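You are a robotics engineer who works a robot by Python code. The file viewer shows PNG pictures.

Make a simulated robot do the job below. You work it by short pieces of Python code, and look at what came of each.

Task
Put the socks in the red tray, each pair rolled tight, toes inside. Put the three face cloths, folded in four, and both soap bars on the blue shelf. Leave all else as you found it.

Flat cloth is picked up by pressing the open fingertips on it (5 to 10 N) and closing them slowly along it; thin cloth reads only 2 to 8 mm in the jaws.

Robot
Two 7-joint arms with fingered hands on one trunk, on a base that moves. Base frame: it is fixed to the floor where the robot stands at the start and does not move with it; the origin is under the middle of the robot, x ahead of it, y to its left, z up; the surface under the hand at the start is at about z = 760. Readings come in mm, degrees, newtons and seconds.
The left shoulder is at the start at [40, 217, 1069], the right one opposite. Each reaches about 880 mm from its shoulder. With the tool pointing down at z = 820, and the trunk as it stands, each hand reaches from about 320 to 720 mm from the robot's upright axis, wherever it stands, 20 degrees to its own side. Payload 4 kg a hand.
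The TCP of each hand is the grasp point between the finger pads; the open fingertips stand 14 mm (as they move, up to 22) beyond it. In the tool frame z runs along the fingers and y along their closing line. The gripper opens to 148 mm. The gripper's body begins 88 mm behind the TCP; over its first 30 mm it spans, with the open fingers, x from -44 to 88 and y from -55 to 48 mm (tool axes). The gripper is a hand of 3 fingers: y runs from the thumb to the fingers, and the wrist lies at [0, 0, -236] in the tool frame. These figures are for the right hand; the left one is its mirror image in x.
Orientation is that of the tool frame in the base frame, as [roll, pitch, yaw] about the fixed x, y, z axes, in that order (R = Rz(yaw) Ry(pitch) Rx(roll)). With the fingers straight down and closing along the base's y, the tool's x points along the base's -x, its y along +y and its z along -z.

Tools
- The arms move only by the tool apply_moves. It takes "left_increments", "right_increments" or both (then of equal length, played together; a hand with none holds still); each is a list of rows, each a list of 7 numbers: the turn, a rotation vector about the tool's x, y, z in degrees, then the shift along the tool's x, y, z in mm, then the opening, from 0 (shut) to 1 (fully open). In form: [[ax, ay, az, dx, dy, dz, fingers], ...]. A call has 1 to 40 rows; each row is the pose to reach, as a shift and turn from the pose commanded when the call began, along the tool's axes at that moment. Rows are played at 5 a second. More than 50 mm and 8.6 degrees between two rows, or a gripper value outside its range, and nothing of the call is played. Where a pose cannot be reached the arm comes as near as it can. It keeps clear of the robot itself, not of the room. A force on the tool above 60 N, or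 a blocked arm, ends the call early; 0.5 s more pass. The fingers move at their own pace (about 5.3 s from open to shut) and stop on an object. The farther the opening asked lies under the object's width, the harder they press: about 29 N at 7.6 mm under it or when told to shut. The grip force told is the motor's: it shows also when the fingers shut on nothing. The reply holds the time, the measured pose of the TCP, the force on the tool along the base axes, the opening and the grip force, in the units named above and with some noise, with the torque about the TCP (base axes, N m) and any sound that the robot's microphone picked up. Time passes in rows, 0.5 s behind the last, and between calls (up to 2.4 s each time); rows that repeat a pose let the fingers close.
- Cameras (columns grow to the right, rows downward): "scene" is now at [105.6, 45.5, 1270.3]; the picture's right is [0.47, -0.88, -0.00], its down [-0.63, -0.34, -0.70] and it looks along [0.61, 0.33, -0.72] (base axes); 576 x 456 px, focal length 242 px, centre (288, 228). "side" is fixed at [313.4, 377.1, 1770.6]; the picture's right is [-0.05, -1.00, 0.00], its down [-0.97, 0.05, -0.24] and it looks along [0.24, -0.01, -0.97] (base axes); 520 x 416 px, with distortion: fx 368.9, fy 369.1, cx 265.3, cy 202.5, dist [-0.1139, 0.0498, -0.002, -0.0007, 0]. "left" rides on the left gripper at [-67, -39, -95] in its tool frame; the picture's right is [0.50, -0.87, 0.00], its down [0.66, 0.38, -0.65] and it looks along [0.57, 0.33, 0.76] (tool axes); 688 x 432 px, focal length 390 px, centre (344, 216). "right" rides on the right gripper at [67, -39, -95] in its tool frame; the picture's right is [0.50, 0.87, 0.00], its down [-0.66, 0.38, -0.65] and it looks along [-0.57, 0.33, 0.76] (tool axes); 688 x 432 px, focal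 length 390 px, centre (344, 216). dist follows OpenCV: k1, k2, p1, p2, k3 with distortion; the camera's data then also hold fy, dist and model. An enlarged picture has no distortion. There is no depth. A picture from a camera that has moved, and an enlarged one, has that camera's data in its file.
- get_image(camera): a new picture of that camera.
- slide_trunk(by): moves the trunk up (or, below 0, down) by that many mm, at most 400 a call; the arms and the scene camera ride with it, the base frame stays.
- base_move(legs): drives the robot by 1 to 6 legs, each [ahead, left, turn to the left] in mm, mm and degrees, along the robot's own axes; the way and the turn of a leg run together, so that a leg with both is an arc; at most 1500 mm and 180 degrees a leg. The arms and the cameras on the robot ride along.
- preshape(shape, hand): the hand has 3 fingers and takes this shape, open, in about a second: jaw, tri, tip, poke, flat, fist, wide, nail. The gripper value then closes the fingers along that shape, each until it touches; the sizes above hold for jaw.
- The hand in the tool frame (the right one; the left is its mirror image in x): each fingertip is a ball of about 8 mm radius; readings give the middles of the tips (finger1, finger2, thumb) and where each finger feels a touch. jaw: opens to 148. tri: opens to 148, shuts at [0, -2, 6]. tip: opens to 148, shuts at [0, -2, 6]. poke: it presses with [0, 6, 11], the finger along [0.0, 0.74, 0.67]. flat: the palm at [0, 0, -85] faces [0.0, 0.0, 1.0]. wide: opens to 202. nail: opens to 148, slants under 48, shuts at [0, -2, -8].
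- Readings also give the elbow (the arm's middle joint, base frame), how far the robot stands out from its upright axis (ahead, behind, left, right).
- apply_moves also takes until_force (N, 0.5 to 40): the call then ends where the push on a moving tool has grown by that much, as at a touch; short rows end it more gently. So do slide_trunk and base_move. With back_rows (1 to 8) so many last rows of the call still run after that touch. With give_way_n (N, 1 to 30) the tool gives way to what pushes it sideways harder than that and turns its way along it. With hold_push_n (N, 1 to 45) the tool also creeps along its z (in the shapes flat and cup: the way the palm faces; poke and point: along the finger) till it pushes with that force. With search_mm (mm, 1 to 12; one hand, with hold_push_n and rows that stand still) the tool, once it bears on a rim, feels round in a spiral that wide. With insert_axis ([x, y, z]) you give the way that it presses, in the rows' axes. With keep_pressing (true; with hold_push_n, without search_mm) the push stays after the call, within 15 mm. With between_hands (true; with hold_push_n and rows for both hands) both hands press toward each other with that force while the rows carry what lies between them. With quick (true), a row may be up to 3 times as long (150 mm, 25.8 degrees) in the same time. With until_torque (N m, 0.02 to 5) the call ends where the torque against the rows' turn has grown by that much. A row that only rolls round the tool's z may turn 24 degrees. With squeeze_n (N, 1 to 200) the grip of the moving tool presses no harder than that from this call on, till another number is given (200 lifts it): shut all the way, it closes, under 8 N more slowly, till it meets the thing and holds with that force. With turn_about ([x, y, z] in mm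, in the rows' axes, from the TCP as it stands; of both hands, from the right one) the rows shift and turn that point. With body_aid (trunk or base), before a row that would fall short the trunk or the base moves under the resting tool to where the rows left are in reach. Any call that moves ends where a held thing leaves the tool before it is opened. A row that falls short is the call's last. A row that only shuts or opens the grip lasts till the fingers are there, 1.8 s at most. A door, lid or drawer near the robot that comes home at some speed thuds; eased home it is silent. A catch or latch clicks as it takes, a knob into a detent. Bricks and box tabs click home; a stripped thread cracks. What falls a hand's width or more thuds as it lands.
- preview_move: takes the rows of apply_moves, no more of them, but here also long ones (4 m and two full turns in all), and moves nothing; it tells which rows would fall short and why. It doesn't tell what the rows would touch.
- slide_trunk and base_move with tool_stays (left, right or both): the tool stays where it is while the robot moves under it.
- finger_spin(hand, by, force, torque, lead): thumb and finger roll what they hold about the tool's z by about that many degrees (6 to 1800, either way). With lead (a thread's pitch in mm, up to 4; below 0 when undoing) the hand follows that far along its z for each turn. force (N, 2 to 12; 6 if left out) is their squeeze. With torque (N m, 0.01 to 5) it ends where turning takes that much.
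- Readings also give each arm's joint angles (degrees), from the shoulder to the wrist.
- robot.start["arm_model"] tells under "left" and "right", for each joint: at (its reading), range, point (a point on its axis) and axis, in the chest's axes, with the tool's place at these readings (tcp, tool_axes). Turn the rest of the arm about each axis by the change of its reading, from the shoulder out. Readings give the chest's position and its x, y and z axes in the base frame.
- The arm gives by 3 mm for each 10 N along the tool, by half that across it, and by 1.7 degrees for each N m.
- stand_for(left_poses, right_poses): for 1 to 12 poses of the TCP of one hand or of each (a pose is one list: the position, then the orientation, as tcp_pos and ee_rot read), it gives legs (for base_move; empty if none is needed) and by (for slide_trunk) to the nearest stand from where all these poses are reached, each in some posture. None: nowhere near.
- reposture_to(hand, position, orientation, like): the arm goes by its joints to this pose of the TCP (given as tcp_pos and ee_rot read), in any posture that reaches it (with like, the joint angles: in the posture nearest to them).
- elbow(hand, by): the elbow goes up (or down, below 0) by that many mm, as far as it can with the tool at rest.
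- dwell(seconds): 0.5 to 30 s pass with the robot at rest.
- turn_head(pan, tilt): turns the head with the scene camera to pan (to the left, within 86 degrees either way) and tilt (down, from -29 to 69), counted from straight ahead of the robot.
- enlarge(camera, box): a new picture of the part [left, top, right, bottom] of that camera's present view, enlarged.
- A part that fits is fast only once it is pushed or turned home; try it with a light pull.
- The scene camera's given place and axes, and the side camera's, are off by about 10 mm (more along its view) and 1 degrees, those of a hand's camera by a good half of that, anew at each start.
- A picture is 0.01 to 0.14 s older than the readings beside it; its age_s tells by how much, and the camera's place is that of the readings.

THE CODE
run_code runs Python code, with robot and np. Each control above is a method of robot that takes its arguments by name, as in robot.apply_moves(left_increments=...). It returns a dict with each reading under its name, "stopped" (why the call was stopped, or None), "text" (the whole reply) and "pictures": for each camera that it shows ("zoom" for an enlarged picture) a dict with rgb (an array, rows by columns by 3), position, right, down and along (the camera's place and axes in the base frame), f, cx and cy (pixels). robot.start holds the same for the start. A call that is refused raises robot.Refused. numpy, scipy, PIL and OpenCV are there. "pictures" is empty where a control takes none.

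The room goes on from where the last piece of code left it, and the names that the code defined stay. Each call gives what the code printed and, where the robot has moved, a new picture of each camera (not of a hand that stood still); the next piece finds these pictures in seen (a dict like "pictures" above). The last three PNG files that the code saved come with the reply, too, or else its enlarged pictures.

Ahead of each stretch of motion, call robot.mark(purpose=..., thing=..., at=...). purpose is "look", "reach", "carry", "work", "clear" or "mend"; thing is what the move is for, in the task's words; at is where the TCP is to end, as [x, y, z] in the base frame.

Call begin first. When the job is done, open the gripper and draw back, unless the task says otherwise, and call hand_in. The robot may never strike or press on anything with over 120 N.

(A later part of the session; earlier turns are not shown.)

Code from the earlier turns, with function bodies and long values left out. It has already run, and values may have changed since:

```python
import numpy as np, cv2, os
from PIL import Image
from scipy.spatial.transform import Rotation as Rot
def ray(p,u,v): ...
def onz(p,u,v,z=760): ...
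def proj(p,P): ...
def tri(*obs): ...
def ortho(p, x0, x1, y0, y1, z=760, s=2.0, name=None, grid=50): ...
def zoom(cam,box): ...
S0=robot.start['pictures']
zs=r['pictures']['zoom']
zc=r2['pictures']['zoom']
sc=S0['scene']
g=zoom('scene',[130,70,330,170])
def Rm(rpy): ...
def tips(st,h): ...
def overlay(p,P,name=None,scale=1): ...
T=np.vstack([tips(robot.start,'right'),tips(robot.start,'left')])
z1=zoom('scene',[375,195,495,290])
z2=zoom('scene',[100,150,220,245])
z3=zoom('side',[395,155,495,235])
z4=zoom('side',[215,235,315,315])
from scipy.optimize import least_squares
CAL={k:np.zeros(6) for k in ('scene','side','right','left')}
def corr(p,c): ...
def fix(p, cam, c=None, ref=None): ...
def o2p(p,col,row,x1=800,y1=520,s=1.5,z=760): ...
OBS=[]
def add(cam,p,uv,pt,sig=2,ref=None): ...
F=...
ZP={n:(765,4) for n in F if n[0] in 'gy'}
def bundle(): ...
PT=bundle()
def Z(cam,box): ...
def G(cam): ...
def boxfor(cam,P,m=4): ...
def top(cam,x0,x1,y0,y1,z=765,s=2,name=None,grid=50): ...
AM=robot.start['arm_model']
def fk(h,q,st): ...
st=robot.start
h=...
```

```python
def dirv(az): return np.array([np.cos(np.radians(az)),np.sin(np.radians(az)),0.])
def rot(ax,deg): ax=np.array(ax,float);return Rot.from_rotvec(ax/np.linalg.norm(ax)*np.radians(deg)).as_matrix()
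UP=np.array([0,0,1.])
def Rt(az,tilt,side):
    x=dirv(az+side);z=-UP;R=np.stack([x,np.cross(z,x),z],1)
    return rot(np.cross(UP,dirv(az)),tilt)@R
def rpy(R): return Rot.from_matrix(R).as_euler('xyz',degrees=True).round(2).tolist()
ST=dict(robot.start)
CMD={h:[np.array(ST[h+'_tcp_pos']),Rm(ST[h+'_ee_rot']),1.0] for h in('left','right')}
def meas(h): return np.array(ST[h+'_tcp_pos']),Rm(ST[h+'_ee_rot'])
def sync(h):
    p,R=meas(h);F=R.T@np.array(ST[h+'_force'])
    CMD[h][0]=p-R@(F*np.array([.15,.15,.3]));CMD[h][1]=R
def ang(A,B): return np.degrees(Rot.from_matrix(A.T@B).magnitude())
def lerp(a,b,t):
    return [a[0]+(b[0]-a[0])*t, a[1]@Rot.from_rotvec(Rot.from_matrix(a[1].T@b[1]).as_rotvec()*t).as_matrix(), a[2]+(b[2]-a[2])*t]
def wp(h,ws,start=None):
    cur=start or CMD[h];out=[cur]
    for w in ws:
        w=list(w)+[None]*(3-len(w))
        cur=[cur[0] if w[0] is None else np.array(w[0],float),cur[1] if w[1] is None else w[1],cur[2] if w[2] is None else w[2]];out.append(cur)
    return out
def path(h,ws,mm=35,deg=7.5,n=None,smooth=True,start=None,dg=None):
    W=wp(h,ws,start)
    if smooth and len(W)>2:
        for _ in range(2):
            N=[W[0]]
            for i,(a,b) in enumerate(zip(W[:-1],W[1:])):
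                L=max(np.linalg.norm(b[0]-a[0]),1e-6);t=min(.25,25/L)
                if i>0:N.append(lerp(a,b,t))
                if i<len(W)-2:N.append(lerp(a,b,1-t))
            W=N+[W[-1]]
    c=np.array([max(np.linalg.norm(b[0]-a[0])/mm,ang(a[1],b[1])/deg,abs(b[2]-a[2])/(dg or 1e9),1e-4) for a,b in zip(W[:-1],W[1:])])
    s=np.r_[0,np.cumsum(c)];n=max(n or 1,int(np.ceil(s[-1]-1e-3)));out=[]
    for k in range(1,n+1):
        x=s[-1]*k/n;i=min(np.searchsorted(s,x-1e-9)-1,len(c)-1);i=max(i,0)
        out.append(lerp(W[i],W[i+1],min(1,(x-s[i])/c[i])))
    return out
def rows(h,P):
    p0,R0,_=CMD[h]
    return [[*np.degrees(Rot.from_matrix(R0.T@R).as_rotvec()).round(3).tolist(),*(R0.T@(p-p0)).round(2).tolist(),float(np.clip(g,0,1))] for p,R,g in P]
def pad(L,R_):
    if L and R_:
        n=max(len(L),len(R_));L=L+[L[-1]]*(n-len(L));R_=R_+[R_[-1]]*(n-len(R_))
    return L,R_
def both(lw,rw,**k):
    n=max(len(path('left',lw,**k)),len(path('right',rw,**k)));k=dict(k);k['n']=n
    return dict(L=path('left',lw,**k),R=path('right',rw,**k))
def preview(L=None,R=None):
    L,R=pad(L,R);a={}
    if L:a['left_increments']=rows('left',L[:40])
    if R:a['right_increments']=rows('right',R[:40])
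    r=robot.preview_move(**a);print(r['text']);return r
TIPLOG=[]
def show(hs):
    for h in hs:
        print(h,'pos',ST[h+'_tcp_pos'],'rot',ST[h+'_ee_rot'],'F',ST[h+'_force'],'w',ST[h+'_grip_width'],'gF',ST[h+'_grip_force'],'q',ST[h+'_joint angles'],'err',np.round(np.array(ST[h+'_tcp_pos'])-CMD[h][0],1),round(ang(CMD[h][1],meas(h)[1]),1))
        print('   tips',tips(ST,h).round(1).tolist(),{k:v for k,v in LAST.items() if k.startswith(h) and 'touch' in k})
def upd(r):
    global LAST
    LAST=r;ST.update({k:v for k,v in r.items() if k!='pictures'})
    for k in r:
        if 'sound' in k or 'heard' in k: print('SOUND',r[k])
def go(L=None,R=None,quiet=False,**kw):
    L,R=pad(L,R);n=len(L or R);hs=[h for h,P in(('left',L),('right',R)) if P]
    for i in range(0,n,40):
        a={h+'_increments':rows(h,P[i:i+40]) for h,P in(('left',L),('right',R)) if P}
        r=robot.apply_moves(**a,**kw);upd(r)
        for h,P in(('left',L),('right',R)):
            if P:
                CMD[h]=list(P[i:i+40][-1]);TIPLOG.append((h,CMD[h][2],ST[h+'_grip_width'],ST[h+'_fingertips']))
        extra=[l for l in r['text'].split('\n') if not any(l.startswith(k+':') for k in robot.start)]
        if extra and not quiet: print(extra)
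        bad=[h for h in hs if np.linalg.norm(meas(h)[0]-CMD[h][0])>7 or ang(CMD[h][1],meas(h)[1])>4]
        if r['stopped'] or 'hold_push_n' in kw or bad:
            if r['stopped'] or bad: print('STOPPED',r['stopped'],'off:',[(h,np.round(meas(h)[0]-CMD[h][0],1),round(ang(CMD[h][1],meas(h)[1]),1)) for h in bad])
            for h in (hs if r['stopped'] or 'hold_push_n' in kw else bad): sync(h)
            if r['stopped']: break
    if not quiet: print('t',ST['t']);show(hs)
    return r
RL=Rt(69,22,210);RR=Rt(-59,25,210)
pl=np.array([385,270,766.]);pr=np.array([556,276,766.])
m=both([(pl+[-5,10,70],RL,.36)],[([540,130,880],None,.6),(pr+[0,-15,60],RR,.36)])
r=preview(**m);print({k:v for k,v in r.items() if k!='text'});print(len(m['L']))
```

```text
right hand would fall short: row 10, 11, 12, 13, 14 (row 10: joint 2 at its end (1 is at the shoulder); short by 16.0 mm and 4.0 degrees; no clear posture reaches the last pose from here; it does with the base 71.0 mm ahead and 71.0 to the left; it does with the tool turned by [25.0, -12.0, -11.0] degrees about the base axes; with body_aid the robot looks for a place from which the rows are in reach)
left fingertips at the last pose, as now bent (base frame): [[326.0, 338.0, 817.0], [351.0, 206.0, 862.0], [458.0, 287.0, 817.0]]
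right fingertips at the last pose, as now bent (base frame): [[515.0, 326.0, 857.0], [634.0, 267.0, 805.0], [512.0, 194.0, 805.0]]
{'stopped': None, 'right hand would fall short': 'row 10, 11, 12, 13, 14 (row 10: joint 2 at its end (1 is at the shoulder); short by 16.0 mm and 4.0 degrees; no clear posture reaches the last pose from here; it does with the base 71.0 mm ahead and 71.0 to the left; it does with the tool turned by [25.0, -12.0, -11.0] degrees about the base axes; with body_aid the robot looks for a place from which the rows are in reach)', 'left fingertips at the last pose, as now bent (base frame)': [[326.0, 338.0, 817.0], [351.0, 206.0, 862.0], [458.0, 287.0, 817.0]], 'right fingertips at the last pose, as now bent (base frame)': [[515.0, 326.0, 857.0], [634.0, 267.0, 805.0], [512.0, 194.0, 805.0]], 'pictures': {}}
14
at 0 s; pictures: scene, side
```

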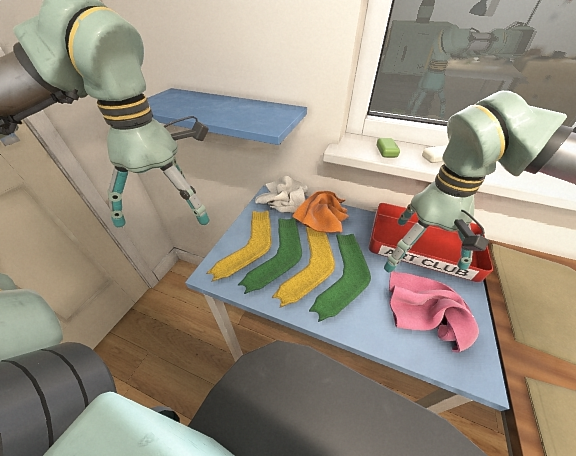

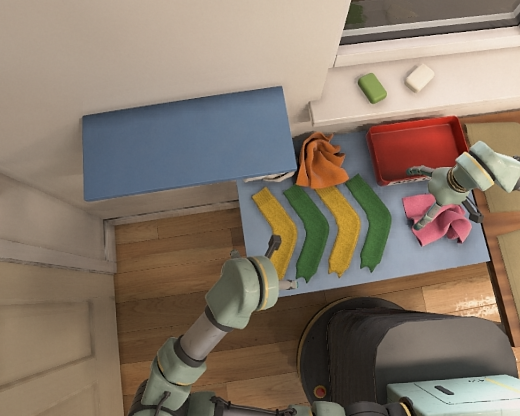

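```python
def stand(x,y,hd,z=1068.5):
    R=rot(UP,hd);return {'chest position':np.array([x,y,0])+R@np.array([8,3.7,0])+[0,0,z],'chest axes':R.T}
def ik(h,p,R,q0,st=None,w=0.02):
    st=st or ST;rg=np.array(AM[h]['range']);q0=np.clip(np.array(q0,float),rg[:,0]+1.01,rg[:,1]-1.01)
    def res(q):
        P,Q,_,_=fk(h,q,st)
        return np.r_[P-p,np.degrees(Rot.from_matrix(R.T@Q).as_rotvec())*3,(q-q0)*w]
    o=least_squares(res,q0,bounds=(rg[:,0]+1,rg[:,1]-1),max_nfev=40)
    return o.x,np.linalg.norm(o.fun[:6])
def margin(h,q):
    rg=np.array(AM[h]['range']);return np.minimum(q-rg[:,0],rg[:,1]-q).min()
sh=np.array([19.3,-178,6]);y1=np.array([-10,89,0])
RL2=Rt(121,30,210);RR2=Rt(-111,22,210)
for b in [(-4,130,6),(-8,180,6),(-12,230,6)]:
    s_=stand(*b);print(b)
    for h,p,R in [('left',pl,RL),('left',pl+sh,RL),('right',pr,RR),('right',pr+sh,RR),('left',pl+y1,RL),('right',pr+y1+[-10,0,0],Rt(-70,35,210)),('right',np.array([690,-20,820.]),Rt(180,10,90))]:
        q,e_=ik(h,p,R,ST[h+'_joint angles'],s_);print('  ',h,p,q.round(0),round(e_,1),'elbow',fk(h,q,s_)[2][3].round(0))
print(onz(G('side'),115,250,0),onz(G('side'),115,400,0),onz(G('side'),355,296,300),onz(G('side'),301,350,300))
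```

```text
(-4, 130, 6)
   left [385. 270. 766.] [  56.   36.  -60.  114. -133.  114.   35.] 0.0 elbow [262. 573. 910.]
   left [404.3  92.  772. ] [  61.   10.  -66.  101. -141.  114.   48.] 0.1 elbow [336. 420. 903.]
   right [556. 276. 766.] [  77.   -0.  -81.   47. -111.   95.  140.] 0.0 elbow [415. -11. 996.]
   right [575.3  98.  772. ] [  78.   24.  -82.   64. -107.   99.  132.] 0.0 elbow [ 411. -165. 1000.]
   left [375. 359. 766.] [  70.   53.  -79.  114. -112.   93.   33.] 0.0 elbow [219. 648. 993.]
   right [536. 365. 766.] [  73.   -7.  -74.   44. -109.   84.  155.] 0.0 elbow [399.  28. 971.]
   right [690. -20. 820.] [  94.   25. -103.   59. -114.   88.   14.] 0.0 elbow [ 416. -171. 1086.]
(-8, 180, 6)
   left [385. 270. 766.] [  53.   27.  -56.  112. -142.  122.   35.] 0.0 elbow [278. 573. 884.]
   left [404.3  92.  772. ] [  58.    0.  -62.   94. -151.  121.   43.] 0.0 elbow [331. 412. 887.]
   right [556. 276. 766.] [  77.    8.  -81.   56. -110.   96.  140.] 0.0 elbow [416. -12. 992.]
   right [575.3  98.  772. ] [  78.   29.  -83.   65. -106.  100.  127.] 0.0 elbow [ 399. -148. 1005.]
   left [375. 359. 766.] [  62.   44.  -69.  115. -122.  103.   37.] 0.0 elbow [240. 663. 950.]
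   right [536. 365. 766.] [  71.    2.  -73.   55. -110.   86.  157.] 0.0 elbow [404.  23. 960.]
   right [690. -20. 820.] [  94.   30. -103.   59. -113.   88.    9.] 0.0 elbow [ 404. -150. 1085.]
(-12, 230, 6)
   left [385. 270. 766.] [  54.   19.  -57.  109. -147.  124.   38.] 0.1 elbow [292. 577. 875.]
   left [404.3  92.  772. ] [  64.   -5.  -70.   86. -141.  109.   51.] 0.1 elbow [343. 428. 920.]
   right [556. 276. 766.] [  77.   15.  -81.   61. -110.   97.  139.] 0.0 elbow [411.  -8. 992.]
   right [575.3  98.  772. ] [  79.   34.  -84.   64. -105.  102.  121.] 0.0 elbow [ 385. -125. 1010.]
   left [375. 359. 766.] [  56.   34.  -59.  114. -134.  115.   36.] 0.0 elbow [258. 664. 906.]
   right [536. 365. 766.] [  70.   10.  -72.   63. -110.   87.  157.] 0.0 elbow [402.  24. 955.]
   right [690. -20. 820.] [  93.   34. -103.   56. -112.   88.    3.] 0.0 elbow [ 391. -122. 1082.]
[ 536.66391343 1125.16304896    0.        ] [-156.9908521 1103.2988989    0.       ] [279.26630618  41.30594976 300.        ] [ 86.6602394  265.12921664 300.        ]
at 0 s; pictures: none, as the robot has not moved
```

```python
TA=6.2;U=dirv(TA);V=dirv(TA+90)
def uv(p): p=np.array(p,float);return np.stack([p@U,p@V,p[...,2]],-1)
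def xy(u,v,z): return U*u+V*v+UP*z
BOX={'shelf':([592,244,1012],[800,708,1038]),'wall':([792,190,0],[900,1500,2500]),'wall2':([792,-1500,0],[900,190,940]),'sill':([735,-900,905],[900,205,945]),'window':([880,-900,900],[990,205,2500])}
def spheres(h,q,st=None):
    P,R,pts,ax=fk(h,q,st or ST);sx=1 if h=='right' else -1
    S=[(P+R@np.array([x*sx,y,z]),r,n) for x,y,z,r,n in [(0,0,-110,52,'palm'),(0,0,-150,48,'palm'),(0,0,-185,48,'neck'),(0,0,-236,68,'wrist'),(76,-44,-106,28,'cam')]]
    for t in np.linspace(0.0,1,6): S.append((pts[3]*(1-t)+pts[5]*t,60,'fore'))
    a=ax[5]*np.sign(ax[5]@(pts[4]-pts[5]));S.append((pts[5]+a*45,68,'wrist2'))
    return S
def clear(h,P,st=None,q=None,step=1):
    q=np.array(q if q is not None else ST[h+'_joint angles']);best={};mm=99;emax=0
    for k,(p,R,g) in list(enumerate(P))[::-step][::-1]:
        q,e_=ik(h,p,R,q,st);mm=min(mm,margin(h,q));emax=max(emax,e_)
        for c,r_,n in spheres(h,q,st):
            cu=uv(c)
            for b,(lo,hi) in list(BOX.items())+[('table',([334,-288,730],[756,390,760]))]:
                d_=np.linalg.norm(np.maximum(np.maximum(np.array(lo)-cu,cu-np.array(hi)),0))-r_
                if d_<best.get(b,(60,))[0]:best[b]=(round(d_),n,k)
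    print(h,'clear',best,'jmargin',round(mm),'ikerr',round(emax,1),'q',q.round(0));return q
def drive(legs,**k):
    r=robot.base_move(legs=legs,**k);upd(r)
    for h in CMD: CMD[h][0],CMD[h][1]=meas(h)
    print(r['stopped'],ST['robot x, y, heading'],ST['chest position']);return r
robot.mark(purpose='reach',thing='green sock',at=[556,276,766])
drive([[3,172,6.3]])
show(['left','right'])
m=both([([340,400,900],None,.6),(pl+[-3,8,55],RL,.36)],[(pr+[0,-12,55],RR,.36)])
preview(**m);clear('left',m['L']);clear('right',m['R'])
```

```text
None [-6.3, 167.2, 6.0] [-2.2, 171.0, 1068.5]
left pos [272.4, 610.2, 988.5] rot [-179.9, -0.1, -173.9] F [0.5, -0.6, 0.0] w 147.9 gF 0.1 q [131.9, 79.5, -104.3, 121.7, -122.5, 139.4, -98.7] err [0. 0. 0.] 0.0
   tips [[338.3, 658.7, 981.6], [197.4, 643.3, 983.2], [281.6, 528.4, 982.9]] {}
right pos [515.3, 191.4, 900.6] rot [180.0, -0.1, -173.9] F [-0.3, 0.2, 0.2] w 147.9 gF 0.0 q [99.8, 15.6, -92.3, 85.9, -116.8, 110.9, 124.2] err [0. 0. 0.] 0.0
   tips [[439.8, 224.2, 894.8], [581.7, 239.2, 895.2], [524.2, 110.3, 894.7]] {}
every row is in reach
left fingertips at the last pose, as now bent (base frame): [[328.0, 337.0, 801.0], [353.0, 205.0, 847.0], [460.0, 286.0, 801.0]]
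right fingertips at the last pose, as now bent (base frame): [[515.0, 329.0, 851.0], [634.0, 270.0, 800.0], [512.0, 197.0, 800.0]]
left clear {'shelf': (43, 'wrist2', 18)} jmargin 13 ikerr 0.0 q [  76.   36.  -77.  114. -115.   99.   49.]
right clear {'shelf': (55, 'palm', 8)} jmargin 31 ikerr 0.0 q [  82.    9.  -79.   57. -110.  101.  141.]
at 2 s; pictures: scene, right, left, side
```

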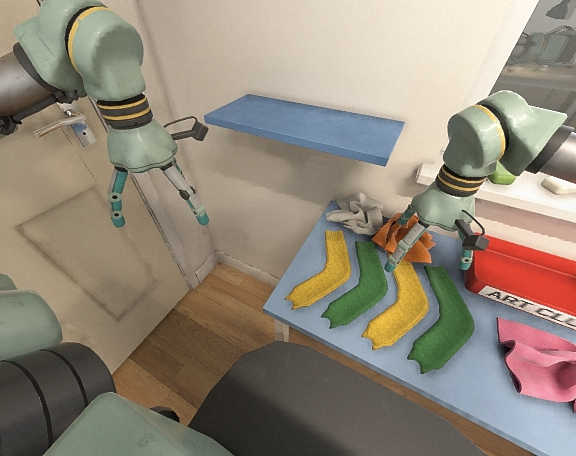

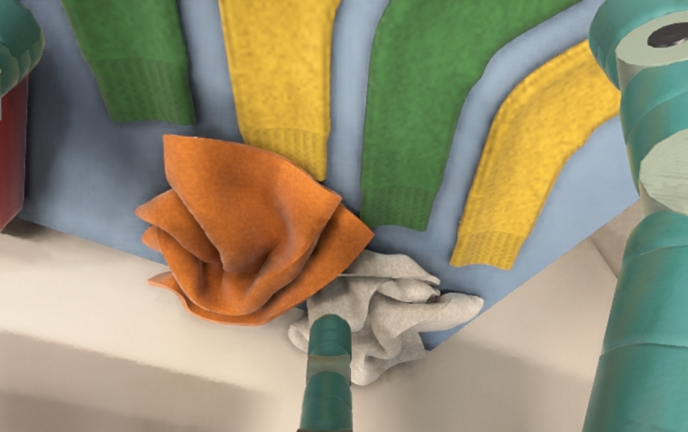

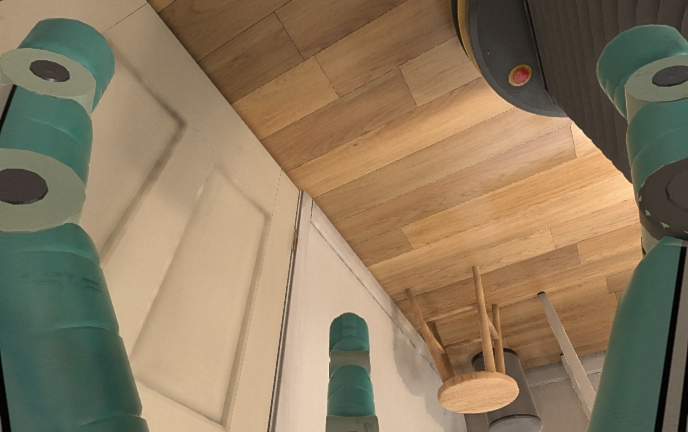

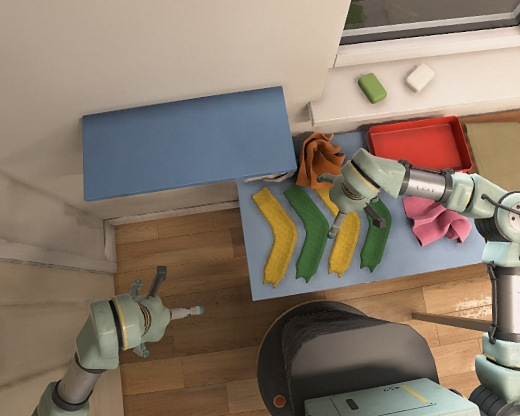

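```python
def setg(P,g): return [[p,R,g] for p,R,_ in P]
m={k:setg(v,.36) for k,v in m.items()}
go(**m)
upd(robot.turn_head(pan=-6,tilt=50))
print(TIPLOG)
```

```text
["left joints allow a turn about the tool's z of: [220.0, -150.0]", "right joints allow a turn about the tool's z of: [30.0, -310.0]"]
t 7.3
left pos [381.4, 278.4, 821.6] rot [168.5, -19.1, -79.1] F [-0.4, 0.1, 0.4] w 52.8 gF 0.0 q [77.0, 36.2, -77.7, 115.8, -113.6, 97.5, 51.0] err [-0.6  0.4  0.6] 0.2
   tips [[358.7, 301.9, 809.7], [369.3, 246.5, 829.1], [415.0, 280.6, 809.7]] {}
right pos [554.6, 263.6, 822.4] rot [167.1, -21.6, 153.6] F [-0.5, 0.3, 1.1] w 52.5 gF 0.0 q [82.2, 9.6, -79.4, 60.2, -109.9, 100.9, 142.8] err [-1.4 -0.4  1.4] 0.3
   tips [[536.4, 292.2, 831.5], [586.6, 266.9, 808.9], [535.4, 236.8, 809.7]] {}
[('left', 0.36, 52.8, [[-29.7, 17.0, 5.8], [29.9, 17.1, 5.9], [0.1, -35.2, 5.7]]), ('right', 0.36, 52.5, [[30.3, 16.6, 6.1], [-30.3, 16.2, 6.3], [0.2, -34.8, 6.1]])]
at 9 s; pictures: scene, right, left, side
```

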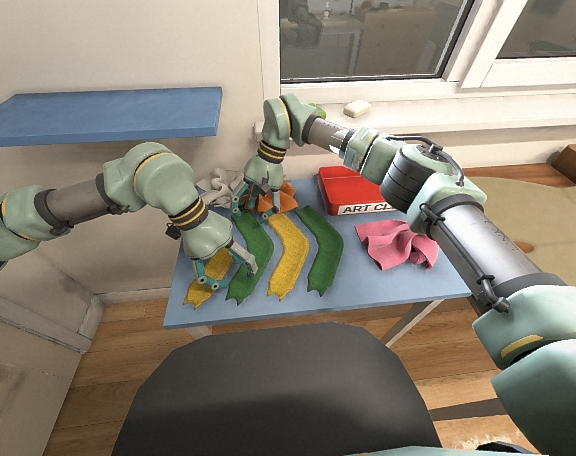

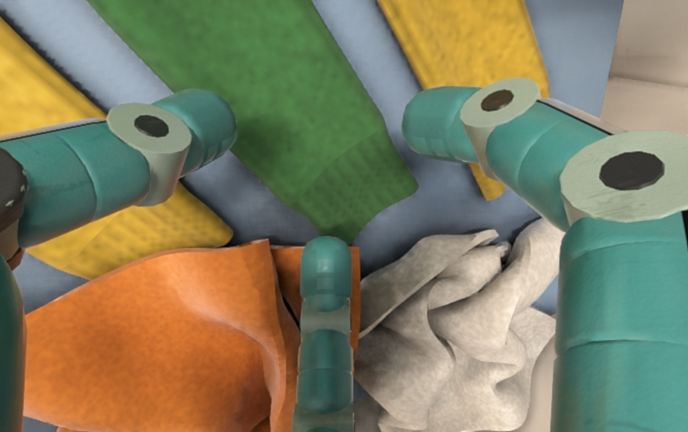

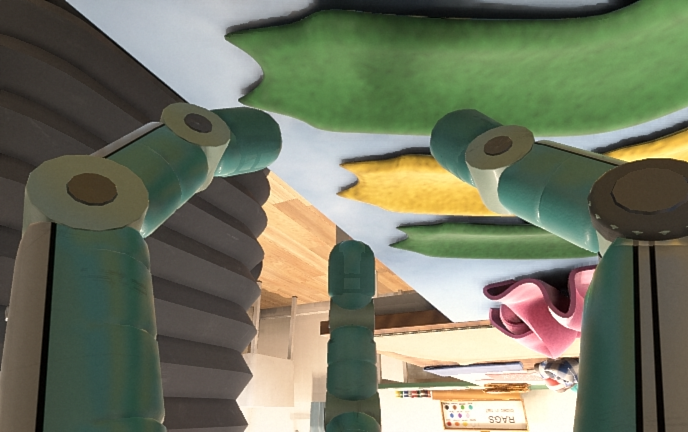

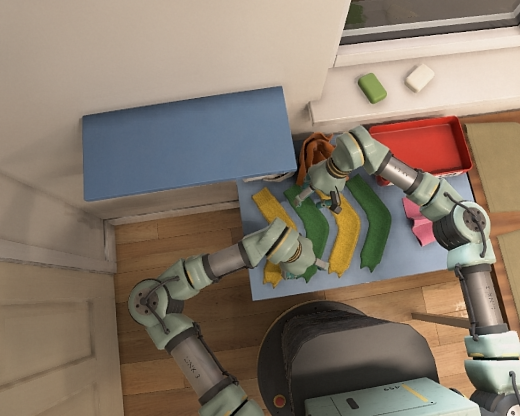

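```python
def rad(g): return 8+74*g
def tcpM(M,R,side,g):
    o=np.array([np.cos(np.radians(side)),np.sin(np.radians(side)),0])*rad(g)/2+[0,0,6]
    return np.array(M,float)-R@o
ML=np.array([383,273,0.]);MR=np.array([548,274,0.])
robot.mark(purpose='reach',thing='green sock',at=tcpM(MR+UP*771,RR,210,.36).round().tolist())
go(**both([(tcpM(ML+UP*786,RL,210,.36),)],[(tcpM(MR+UP*786,RR,210,.36),)],mm=14),quiet=True)
go(**both([(tcpM(ML+UP*766,RL,210,.36),)],[(tcpM(MR+UP*766,RR,210,.36),)],mm=2.5),until_force=4)
print(LAST['text'])
```

```text
["left joints allow a turn about the tool's z of: [230.0, -150.0]", "right joints allow a turn about the tool's z of: [30.0, -320.0]", "stopped in row 8 (left hand): the force on the tool changed by as much as was asked; the commanded pose now lies on the row's line, as far along as the tool got"]
STOPPED stopped in row 8 (left hand): the force on the tool changed by as much as was asked; the commanded pose now lies on the row's line, as far along as the tool got off: []
t 12.1
left pos [377.8, 259.9, 782.6] rot [168.7, -19.1, -79.1] F [0.2, 0.3, 2.5] w 52.5 gF 0.1 q [72.8, 33.6, -79.9, 115.2, -117.9, 94.1, 53.5] err [0.1 0.2 0.7] 0.0
   tips [[355.5, 283.1, 771.2], [365.7, 228.0, 790.1], [410.5, 261.7, 770.8]] {}
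right pos [540.4, 284.8, 783.5] rot [167.2, -21.6, 153.5] F [-0.7, 0.4, 1.8] w 52.8 gF 0.1 q [78.2, 7.5, -79.7, 60.6, -111.4, 96.7, 146.0] err [-0.1 -0.   0.5] 0.0
   tips [[522.3, 313.4, 792.5], [571.7, 289.1, 770.9], [521.9, 258.4, 771.9]] {}
t: 12.1
left_tcp_pos: [377.8, 259.9, 782.6]
left_ee_rot: [168.7, -19.1, -79.1]
left_force: [0.2, 0.3, 2.5]
left_ft_torque: [0.04, -0.03, 0.02]
left_grip_width: 52.5
left_grip_force: 0.1
left_shape: jaw
left_fingertips: [[-29.2, 16.8, 5.3], [29.9, 17.1, 5.9], [0.3, -34.3, 6.0]]
left_joint angles: [72.8, 33.6, -79.9, 115.2, -117.9, 94.1, 53.5]
left_elbow: [297.0, 599.0, 980.0]
right_tcp_pos: [540.4, 284.8, 783.5]
right_ee_rot: [167.2, -21.6, 153.5]
right_force: [-0.7, 0.4, 1.8]
right_ft_torque: [-0.18, -0.13, 0.0]
right_grip_width: 52.8
right_grip_force: 0.1
right_shape: jaw
right_fingertips: [[30.3, 16.6, 6.1], [-28.9, 16.9, 6.0], [0.2, -33.9, 5.2]]
right_joint angles: [78.2, 7.5, -79.7, 60.6, -111.4, 96.7, 146.0]
right_elbow: [416.0, -21.0, 1000.0]
left joints allow a turn about the tool's z of: [230.0, -150.0]
right joints allow a turn about the tool's z of: [30.0, -320.0]
trunk travel left (down, up): [-239.0, 267.0]
robot x, y, heading: [-6.3, 167.2, 6.1]
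stands out: [650.0, 280.0, 460.0, 310.0]
chest position: [-1.1, 170.6, 1068.7]
chest axes: [[0.9942, 0.1072, -0.005], [-0.1072, 0.9942, -0.0007], [0.0049, 0.0012, 1.0]]
head pan, tilt: [-6.0, 50.1]
stopped in row 8 (left hand): the force on the tool changed by as much as was asked; the commanded pose now lies on the row's line, as far along as the tool got
at 12 s; pictures: scene, right, left, side
```

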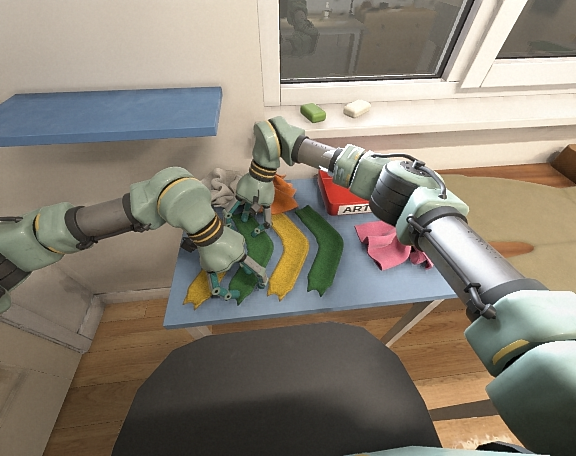

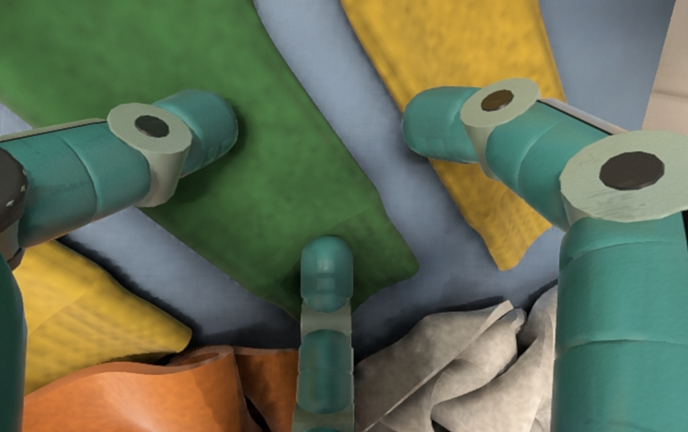

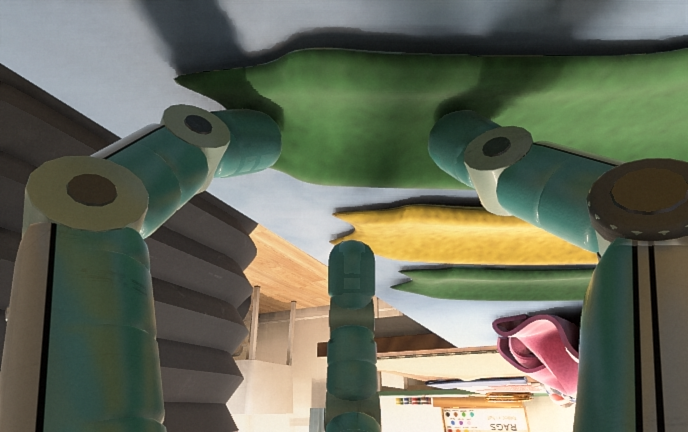

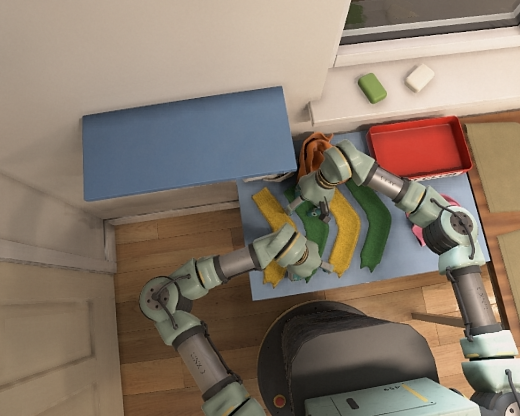

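```python
def closing(M,R,side,g0,z0,z1=None,step=.03):
    z1=z0 if z1 is None else z1
    P=[[tcpM(M+UP*z0,R,side,g0),R,g0]]
    gs=list(np.arange(g0-step,0.075,-step))
    for i,g in enumerate(gs):
        P.append([tcpM(M+UP*(z0+(z1-z0)*(i+1)/len(gs)),R,side,g+step*.7),R,g])
    P+= [[tcpM(M+UP*z1,R,side,.07),R,0.],[tcpM(M+UP*z1,R,side,.05),R,0.],[tcpM(M+UP*z1,R,side,.05),R,0.]]
    return P
robot.mark(purpose='work',thing='green sock',at=tcpM(MR+UP*769,RR,210,0).round().tolist())
go(L=closing(ML,RL,210,.36,768.5),R=closing(MR,RR,210,.36,768.5))
print(LAST['text'])
```

```text
["left joints allow a turn about the tool's z of: [230.0, -150.0]", "right joints allow a turn about the tool's z of: [30.0, -310.0]"]
t 15.6
left pos [381.3, 270.3, 777.1] rot [168.7, -18.7, -79.2] F [-0.3, -0.5, 0.6] w 9.3 gF 29.1 q [72.7, 34.8, -80.4, 114.3, -117.7, 94.0, 51.6] err [-0.6  0.3  0.8] 0.3
   tips [[377.7, 274.8, 773.7], [380.2, 264.7, 777.4], [387.6, 269.5, 773.6]] {}
right pos [546.6, 275.4, 778.4] rot [166.5, -21.4, 153.7] F [-0.3, -0.3, 3.7] w 0.0 gF 29.3 q [77.7, 8.5, -79.6, 60.3, -111.3, 96.0, 144.6] err [ 0. -1.  2.] 0.4
   tips [[542.1, 284.2, 774.4], [551.3, 279.2, 769.9], [542.8, 274.0, 770.8]] {}
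t: 15.6
left_tcp_pos: [381.3, 270.3, 777.1]
left_ee_rot: [168.7, -18.7, -79.2]
left_force: [-0.3, -0.5, 0.6]
left_ft_torque: [0.07, -0.06, 0.02]
left_grip_width: 9.3
left_grip_force: 29.1
left_shape: jaw
left_fingertips: [[-5.9, 2.3, 2.1], [5.1, 1.8, 1.8], [0.7, -6.7, 2.7]]
left_joint angles: [72.7, 34.8, -80.4, 114.3, -117.7, 94.0, 51.6]
left_elbow: [293.0, 604.0, 980.0]
right_tcp_pos: [546.6, 275.4, 778.4]
right_ee_rot: [166.5, -21.4, 153.7]
right_force: [-0.3, -0.3, 3.7]
right_ft_torque: [-0.08, -0.09, -0.01]
right_grip_width: 0.0
right_grip_force: 29.3
right_shape: jaw
right_fingertips: [[5.9, 4.2, 7.8], [-5.5, 3.7, 8.1], [-0.2, -4.7, 7.2]]
right_joint angles: [77.7, 8.5, -79.6, 60.3, -111.3, 96.0, 144.6]
right_elbow: [416.0, -28.0, 997.0]
left joints allow a turn about the tool's z of: [230.0, -150.0]
right joints allow a turn about the tool's z of: [30.0, -310.0]
trunk travel left (down, up): [-239.0, 267.0]
robot x, y, heading: [-6.3, 167.2, 6.1]
stands out: [650.0, 280.0, 470.0, 320.0]
chest position: [-1.5, 170.5, 1068.7]
chest axes: [[0.9942, 0.1072, -0.0046], [-0.1072, 0.9942, -0.0006], [0.0045, 0.0011, 1.0]]
head pan, tilt: [-6.0, 50.1]
at 16 s; pictures: scene, right, left, side
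```

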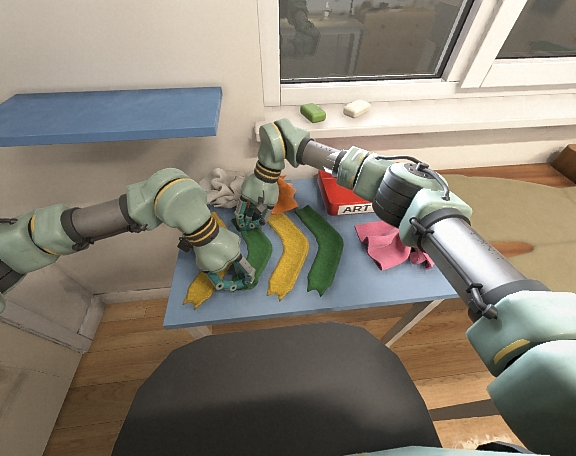

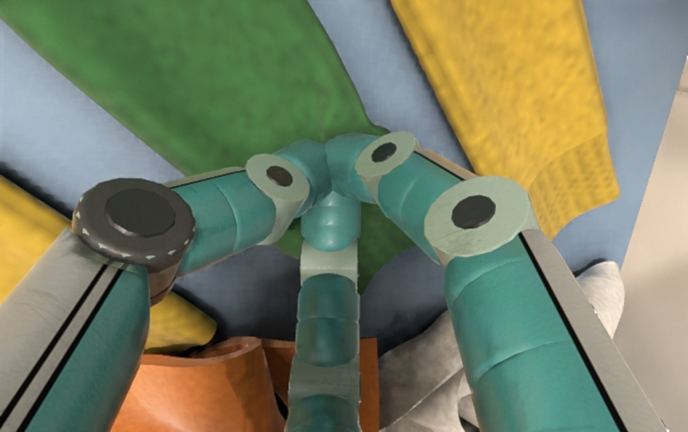

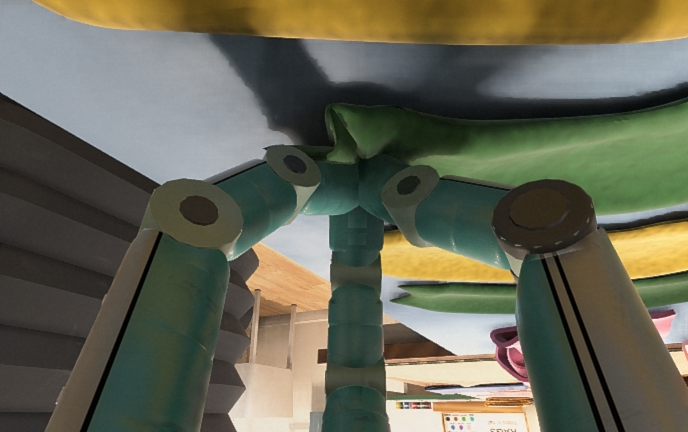

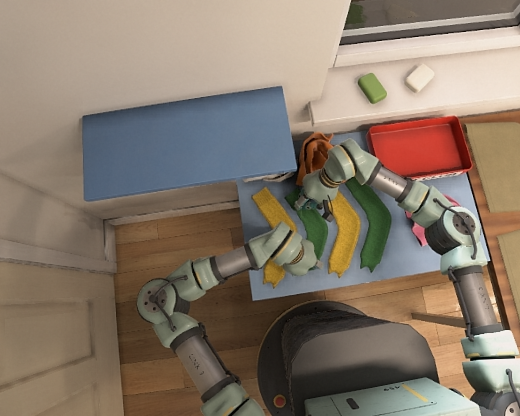

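```python
a=Z('right',[220,70,460,300]);b=Z('left',[230,70,460,220]);c=Z('scene',[190,190,310,310])
```

```text
at 16 s; pictures: 044_zoom.png, 046_zoom.png, 048_zoom.png
```

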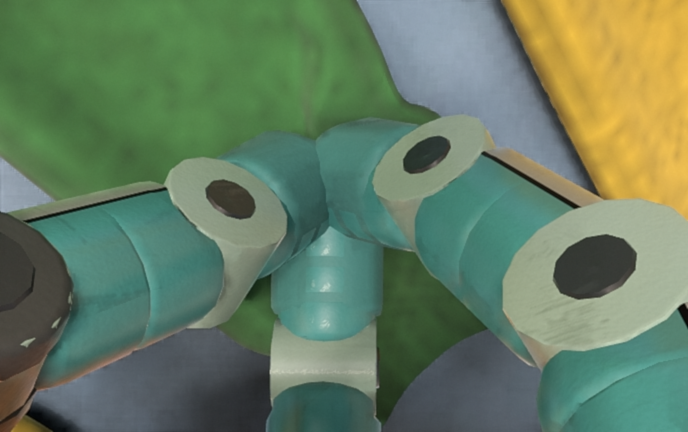

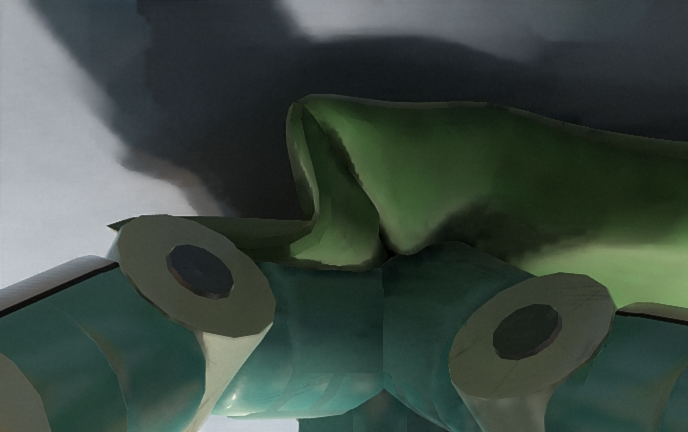

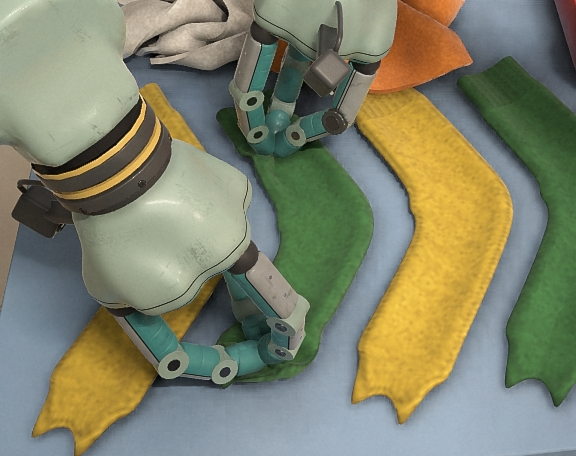

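```python
robot.mark(purpose='carry',thing='green sock',at=(CMD['right'][0]+sh).round().tolist())
go(**both([(CMD['left'][0]+[2,-3,55],)],[(CMD['right'][0]+[-4,-6,55],)],mm=14))
c=Z('scene',[190,170,330,310])
```

```text
["left joints allow a turn about the tool's z of: [230.0, -150.0]", "right joints allow a turn about the tool's z of: [30.0, -320.0]", 'stopped in row 4 (left hand): the held thing left the tool; the commanded pose is now the measured one']
STOPPED stopped in row 4 (left hand): the held thing left the tool; the commanded pose is now the measured one off: []
t 17.1
left pos [383.2, 266.7, 831.2] rot [168.7, -18.6, -79.1] F [-0.1, -0.3, -0.1] w 0.6 gF 2.9 q [78.4, 34.1, -77.6, 115.3, -113.6, 98.5, 52.5] err [-0.  -0.1 -0. ] 0.0
   tips [[377.5, 270.9, 824.1], [380.0, 257.2, 828.7], [391.0, 265.8, 824.3]] {}
right pos [542.1, 269.9, 831.4] rot [166.5, -21.3, 153.7] F [-1.0, -0.3, 0.7] w 0.0 gF 14.8 q [82.4, 10.6, -78.8, 65.0, -110.0, 100.0, 147.1] err [-0.1 -0.1  0.2] 0.0
   tips [[537.7, 278.8, 828.5], [546.9, 273.5, 824.0], [538.3, 268.6, 824.7]] {}
at 18 s; pictures: scene, right, left, side, 051_zoom.png
```

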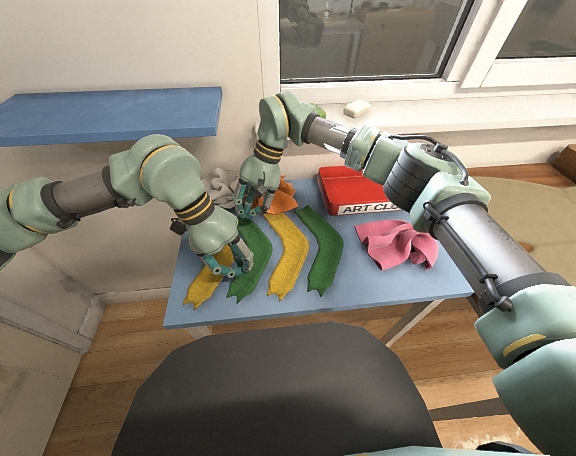

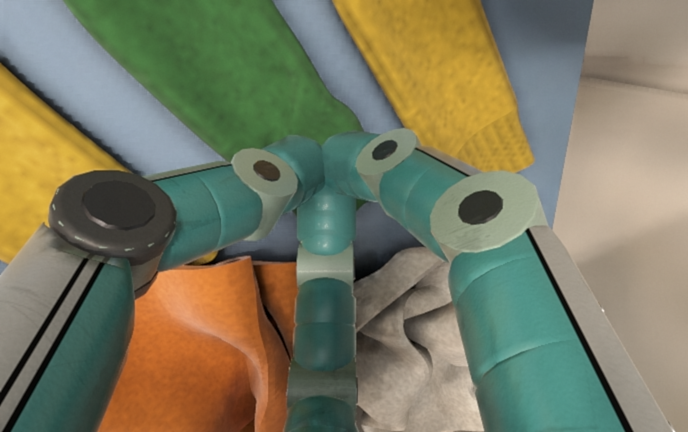

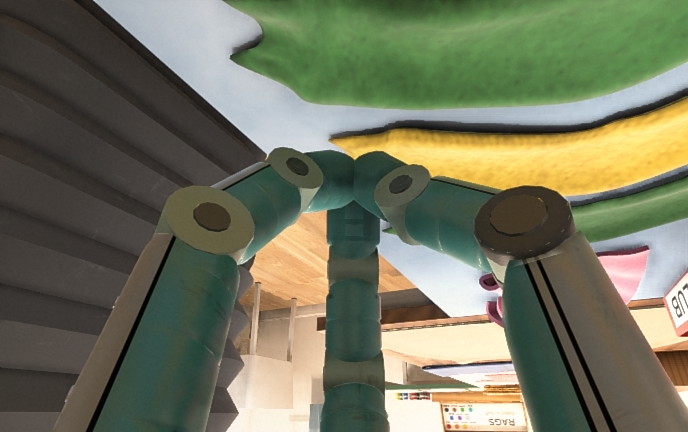

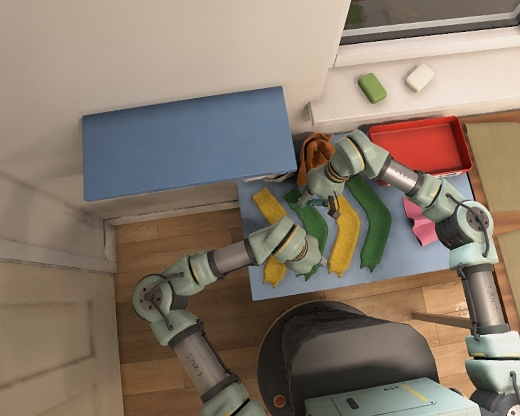

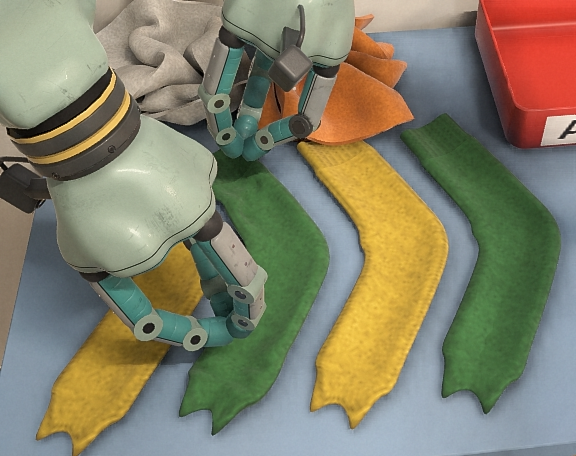

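```python
im1,p=top('scene',300,660,130,430,s=2)
im2=ortho(G('right'),300,660,130,430,766,2);im3=ortho(G('left'),300,660,130,430,766,2)
Image.fromarray(np.hstack([im1,im2,im3])).save('a.png')
```

```text
at 18 s; pictures: a.png
```

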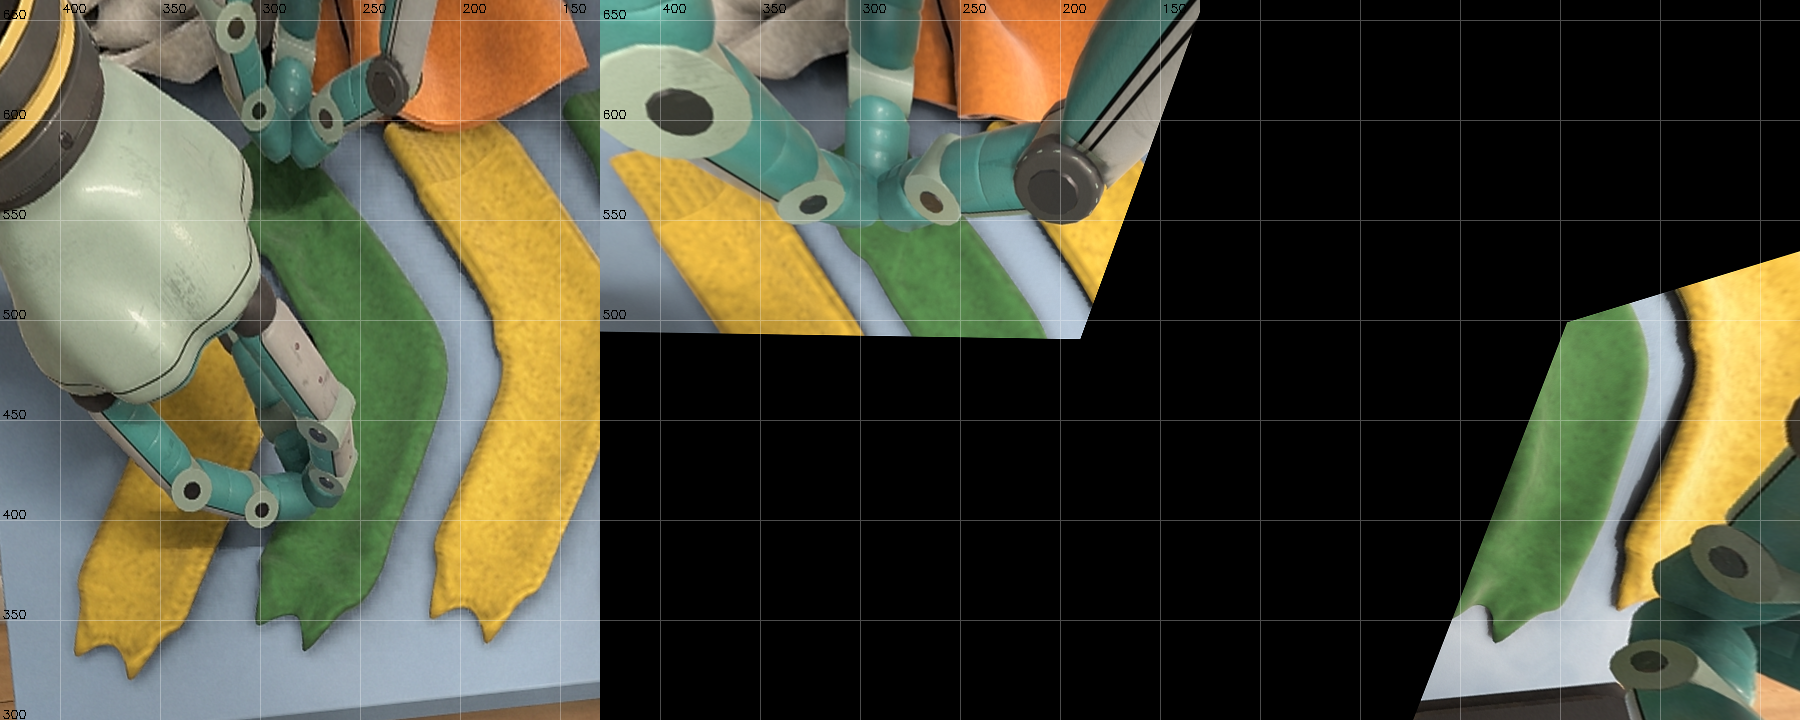

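```python
def tcp3(C,R,g): return np.array(C,float)-R@np.array([0,-rad(g)/4,6])
RL=Rt(69,0,-90);RR=Rt(-149,20,-30)
CL=np.array([396,266,0.]);MR=np.array([548,278,0.])
gl,gr=.62,.50
m=both([(tcp3(CL+UP*800,RL,gl),RL,gl)],[(tcpM(MR+UP*803,RR,-30,gr),RR,gr)],n=15)
m['L']=setg(m['L'],gl);m['R']=setg(m['R'],gr)
preview(**m);clear('left',m['L']);clear('right',m['R'])
```

```text
every row is in reach
left fingertips at the last pose, as now bent (base frame): [[386.0, 252.0, 800.0], [395.0, 249.0, 800.0], [393.0, 259.0, 800.0]]
right fingertips at the last pose, as now bent (base frame): [[560.0, 293.0, 808.0], [572.0, 293.0, 812.0], [566.0, 283.0, 810.0]]
left clear {'shelf': (49, 'wrist2', 0)} jmargin 26 ikerr 0.0 q [  81.   21.  -84.  115. -137.  118.  116.]
right clear {'shelf': (14, 'wrist', 10)} jmargin 25 ikerr 0.0 q [  88.    8.  -93.   83. -134.   89.  147.]
at 18 s; pictures: scene, side
```

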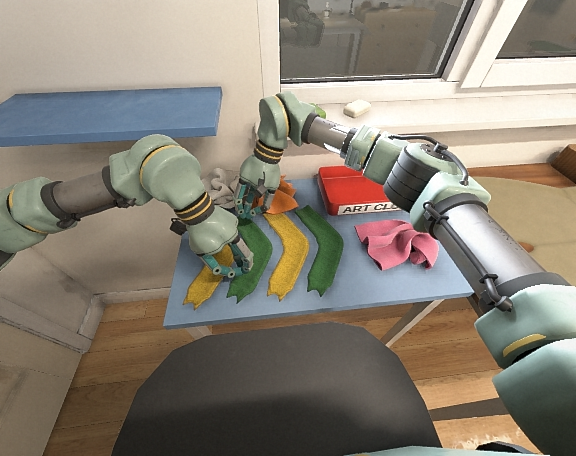

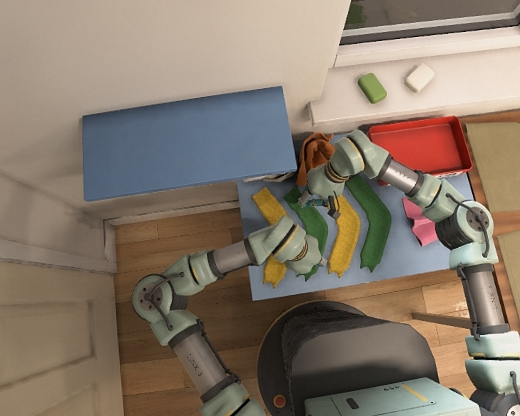

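```python
RL=Rt(159,17,90);ML=np.array([388,269,0.]);gl=.53
m=both([(tcpM(ML+UP*795,RL,90,gl),RL,gl)],[(tcpM(MR+UP*812,RR,-30,gr)+[-25,-22,0],lerp([0,CMD['right'][1],0],[0,RR,0],.75)[1],gr),(tcpM(MR+UP*795,RR,-30,gr),RR,gr)],n=14)
m['L']=setg(m['L'],gl);m['R']=setg(m['R'],gr)
r=preview(**m);clear('left',m['L']);clear('right',m['R'])
robot.mark(purpose='mend',thing='green sock',at=tcpM(MR+UP*768,RR,-30,gr).round().tolist())
if 'every row' in r['text']: go(**m)
```

```text
every row is in reach
left fingertips at the last pose, as now bent (base frame): [[408.0, 267.0, 801.0], [405.0, 257.0, 801.0], [415.0, 259.0, 804.0]]
right fingertips at the last pose, as now bent (base frame): [[560.0, 293.0, 800.0], [572.0, 293.0, 804.0], [566.0, 283.0, 802.0]]
left clear {'shelf': (49, 'wrist2', 0)} jmargin 17 ikerr 0.0 q [  88.   27.  -95.  127. -142.   98.   45.]
right clear {'shelf': (22, 'wrist', 13)} jmargin 23 ikerr 0.0 q [  87.    8.  -93.   83. -134.   88.  147.]
["left joints allow a turn about the tool's z of: [260.0, -150.0]", "right joints allow a turn about the tool's z of: [40.0, -330.0]"]
t 21.0
left pos [408.0, 261.6, 807.8] rot [-162.9, -0.1, -111.1] F [0.0, -0.2, 0.9] w 78.9 gF 0.0 q [88.0, 27.2, -94.9, 127.8, -141.7, 98.3, 45.3] err [0.6 0.1 0.2] 0.2
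   tips [[403.1, 307.4, 794.8], [373.5, 231.3, 795.1], [451.7, 244.4, 815.8]] {}
right pos [564.0, 288.2, 808.2] rot [169.7, 17.4, 179.5] F [-0.6, -0.5, 0.2] w 73.9 gF 0.0 q [87.2, 8.2, -92.7, 84.2, -134.8, 88.4, 148.0] err [-0.4  0.4 -0.1] 0.2
   tips [[527.6, 312.8, 795.2], [601.5, 311.8, 818.2], [567.4, 245.3, 794.8]] {}
at 21 s; pictures: scene, right, left, side
```

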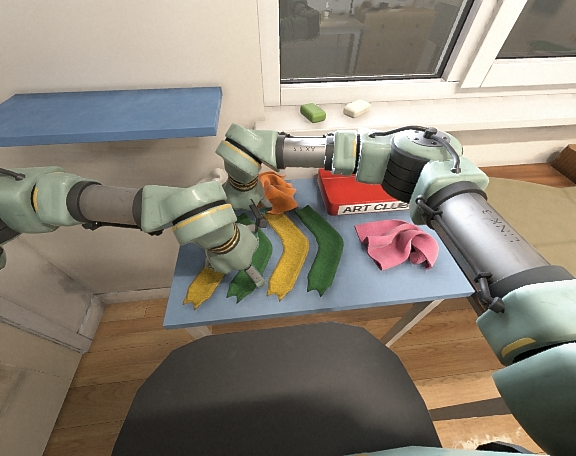

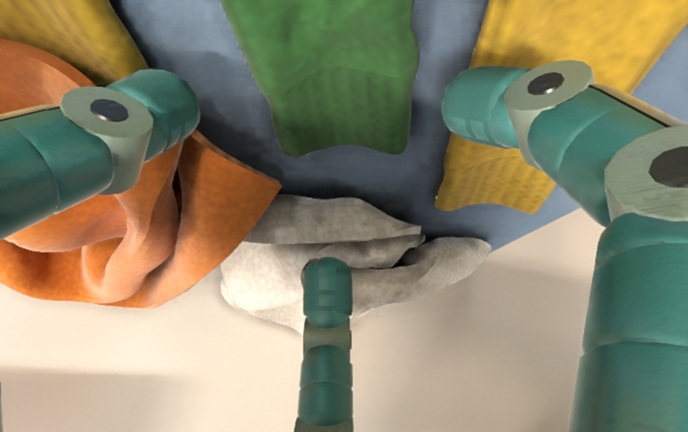

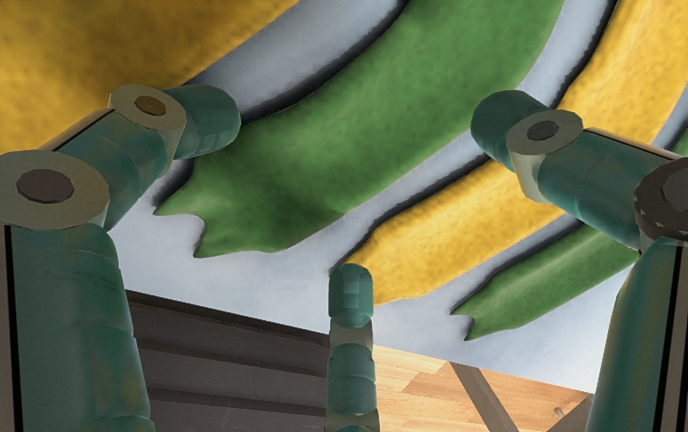

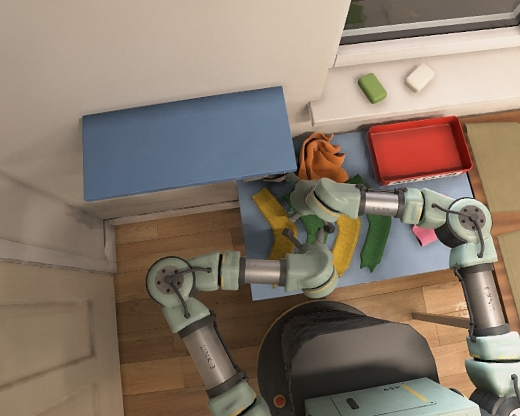

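```python
def land(h,z=764):
    t=tips(ST,h).copy();t[:,2]=z;return t
Image.fromarray(np.hstack([overlay(G('right'),land('right')),overlay(G('left'),land('left'))])).save('a.png')
```

```text
at 21 s; pictures: a.png
```

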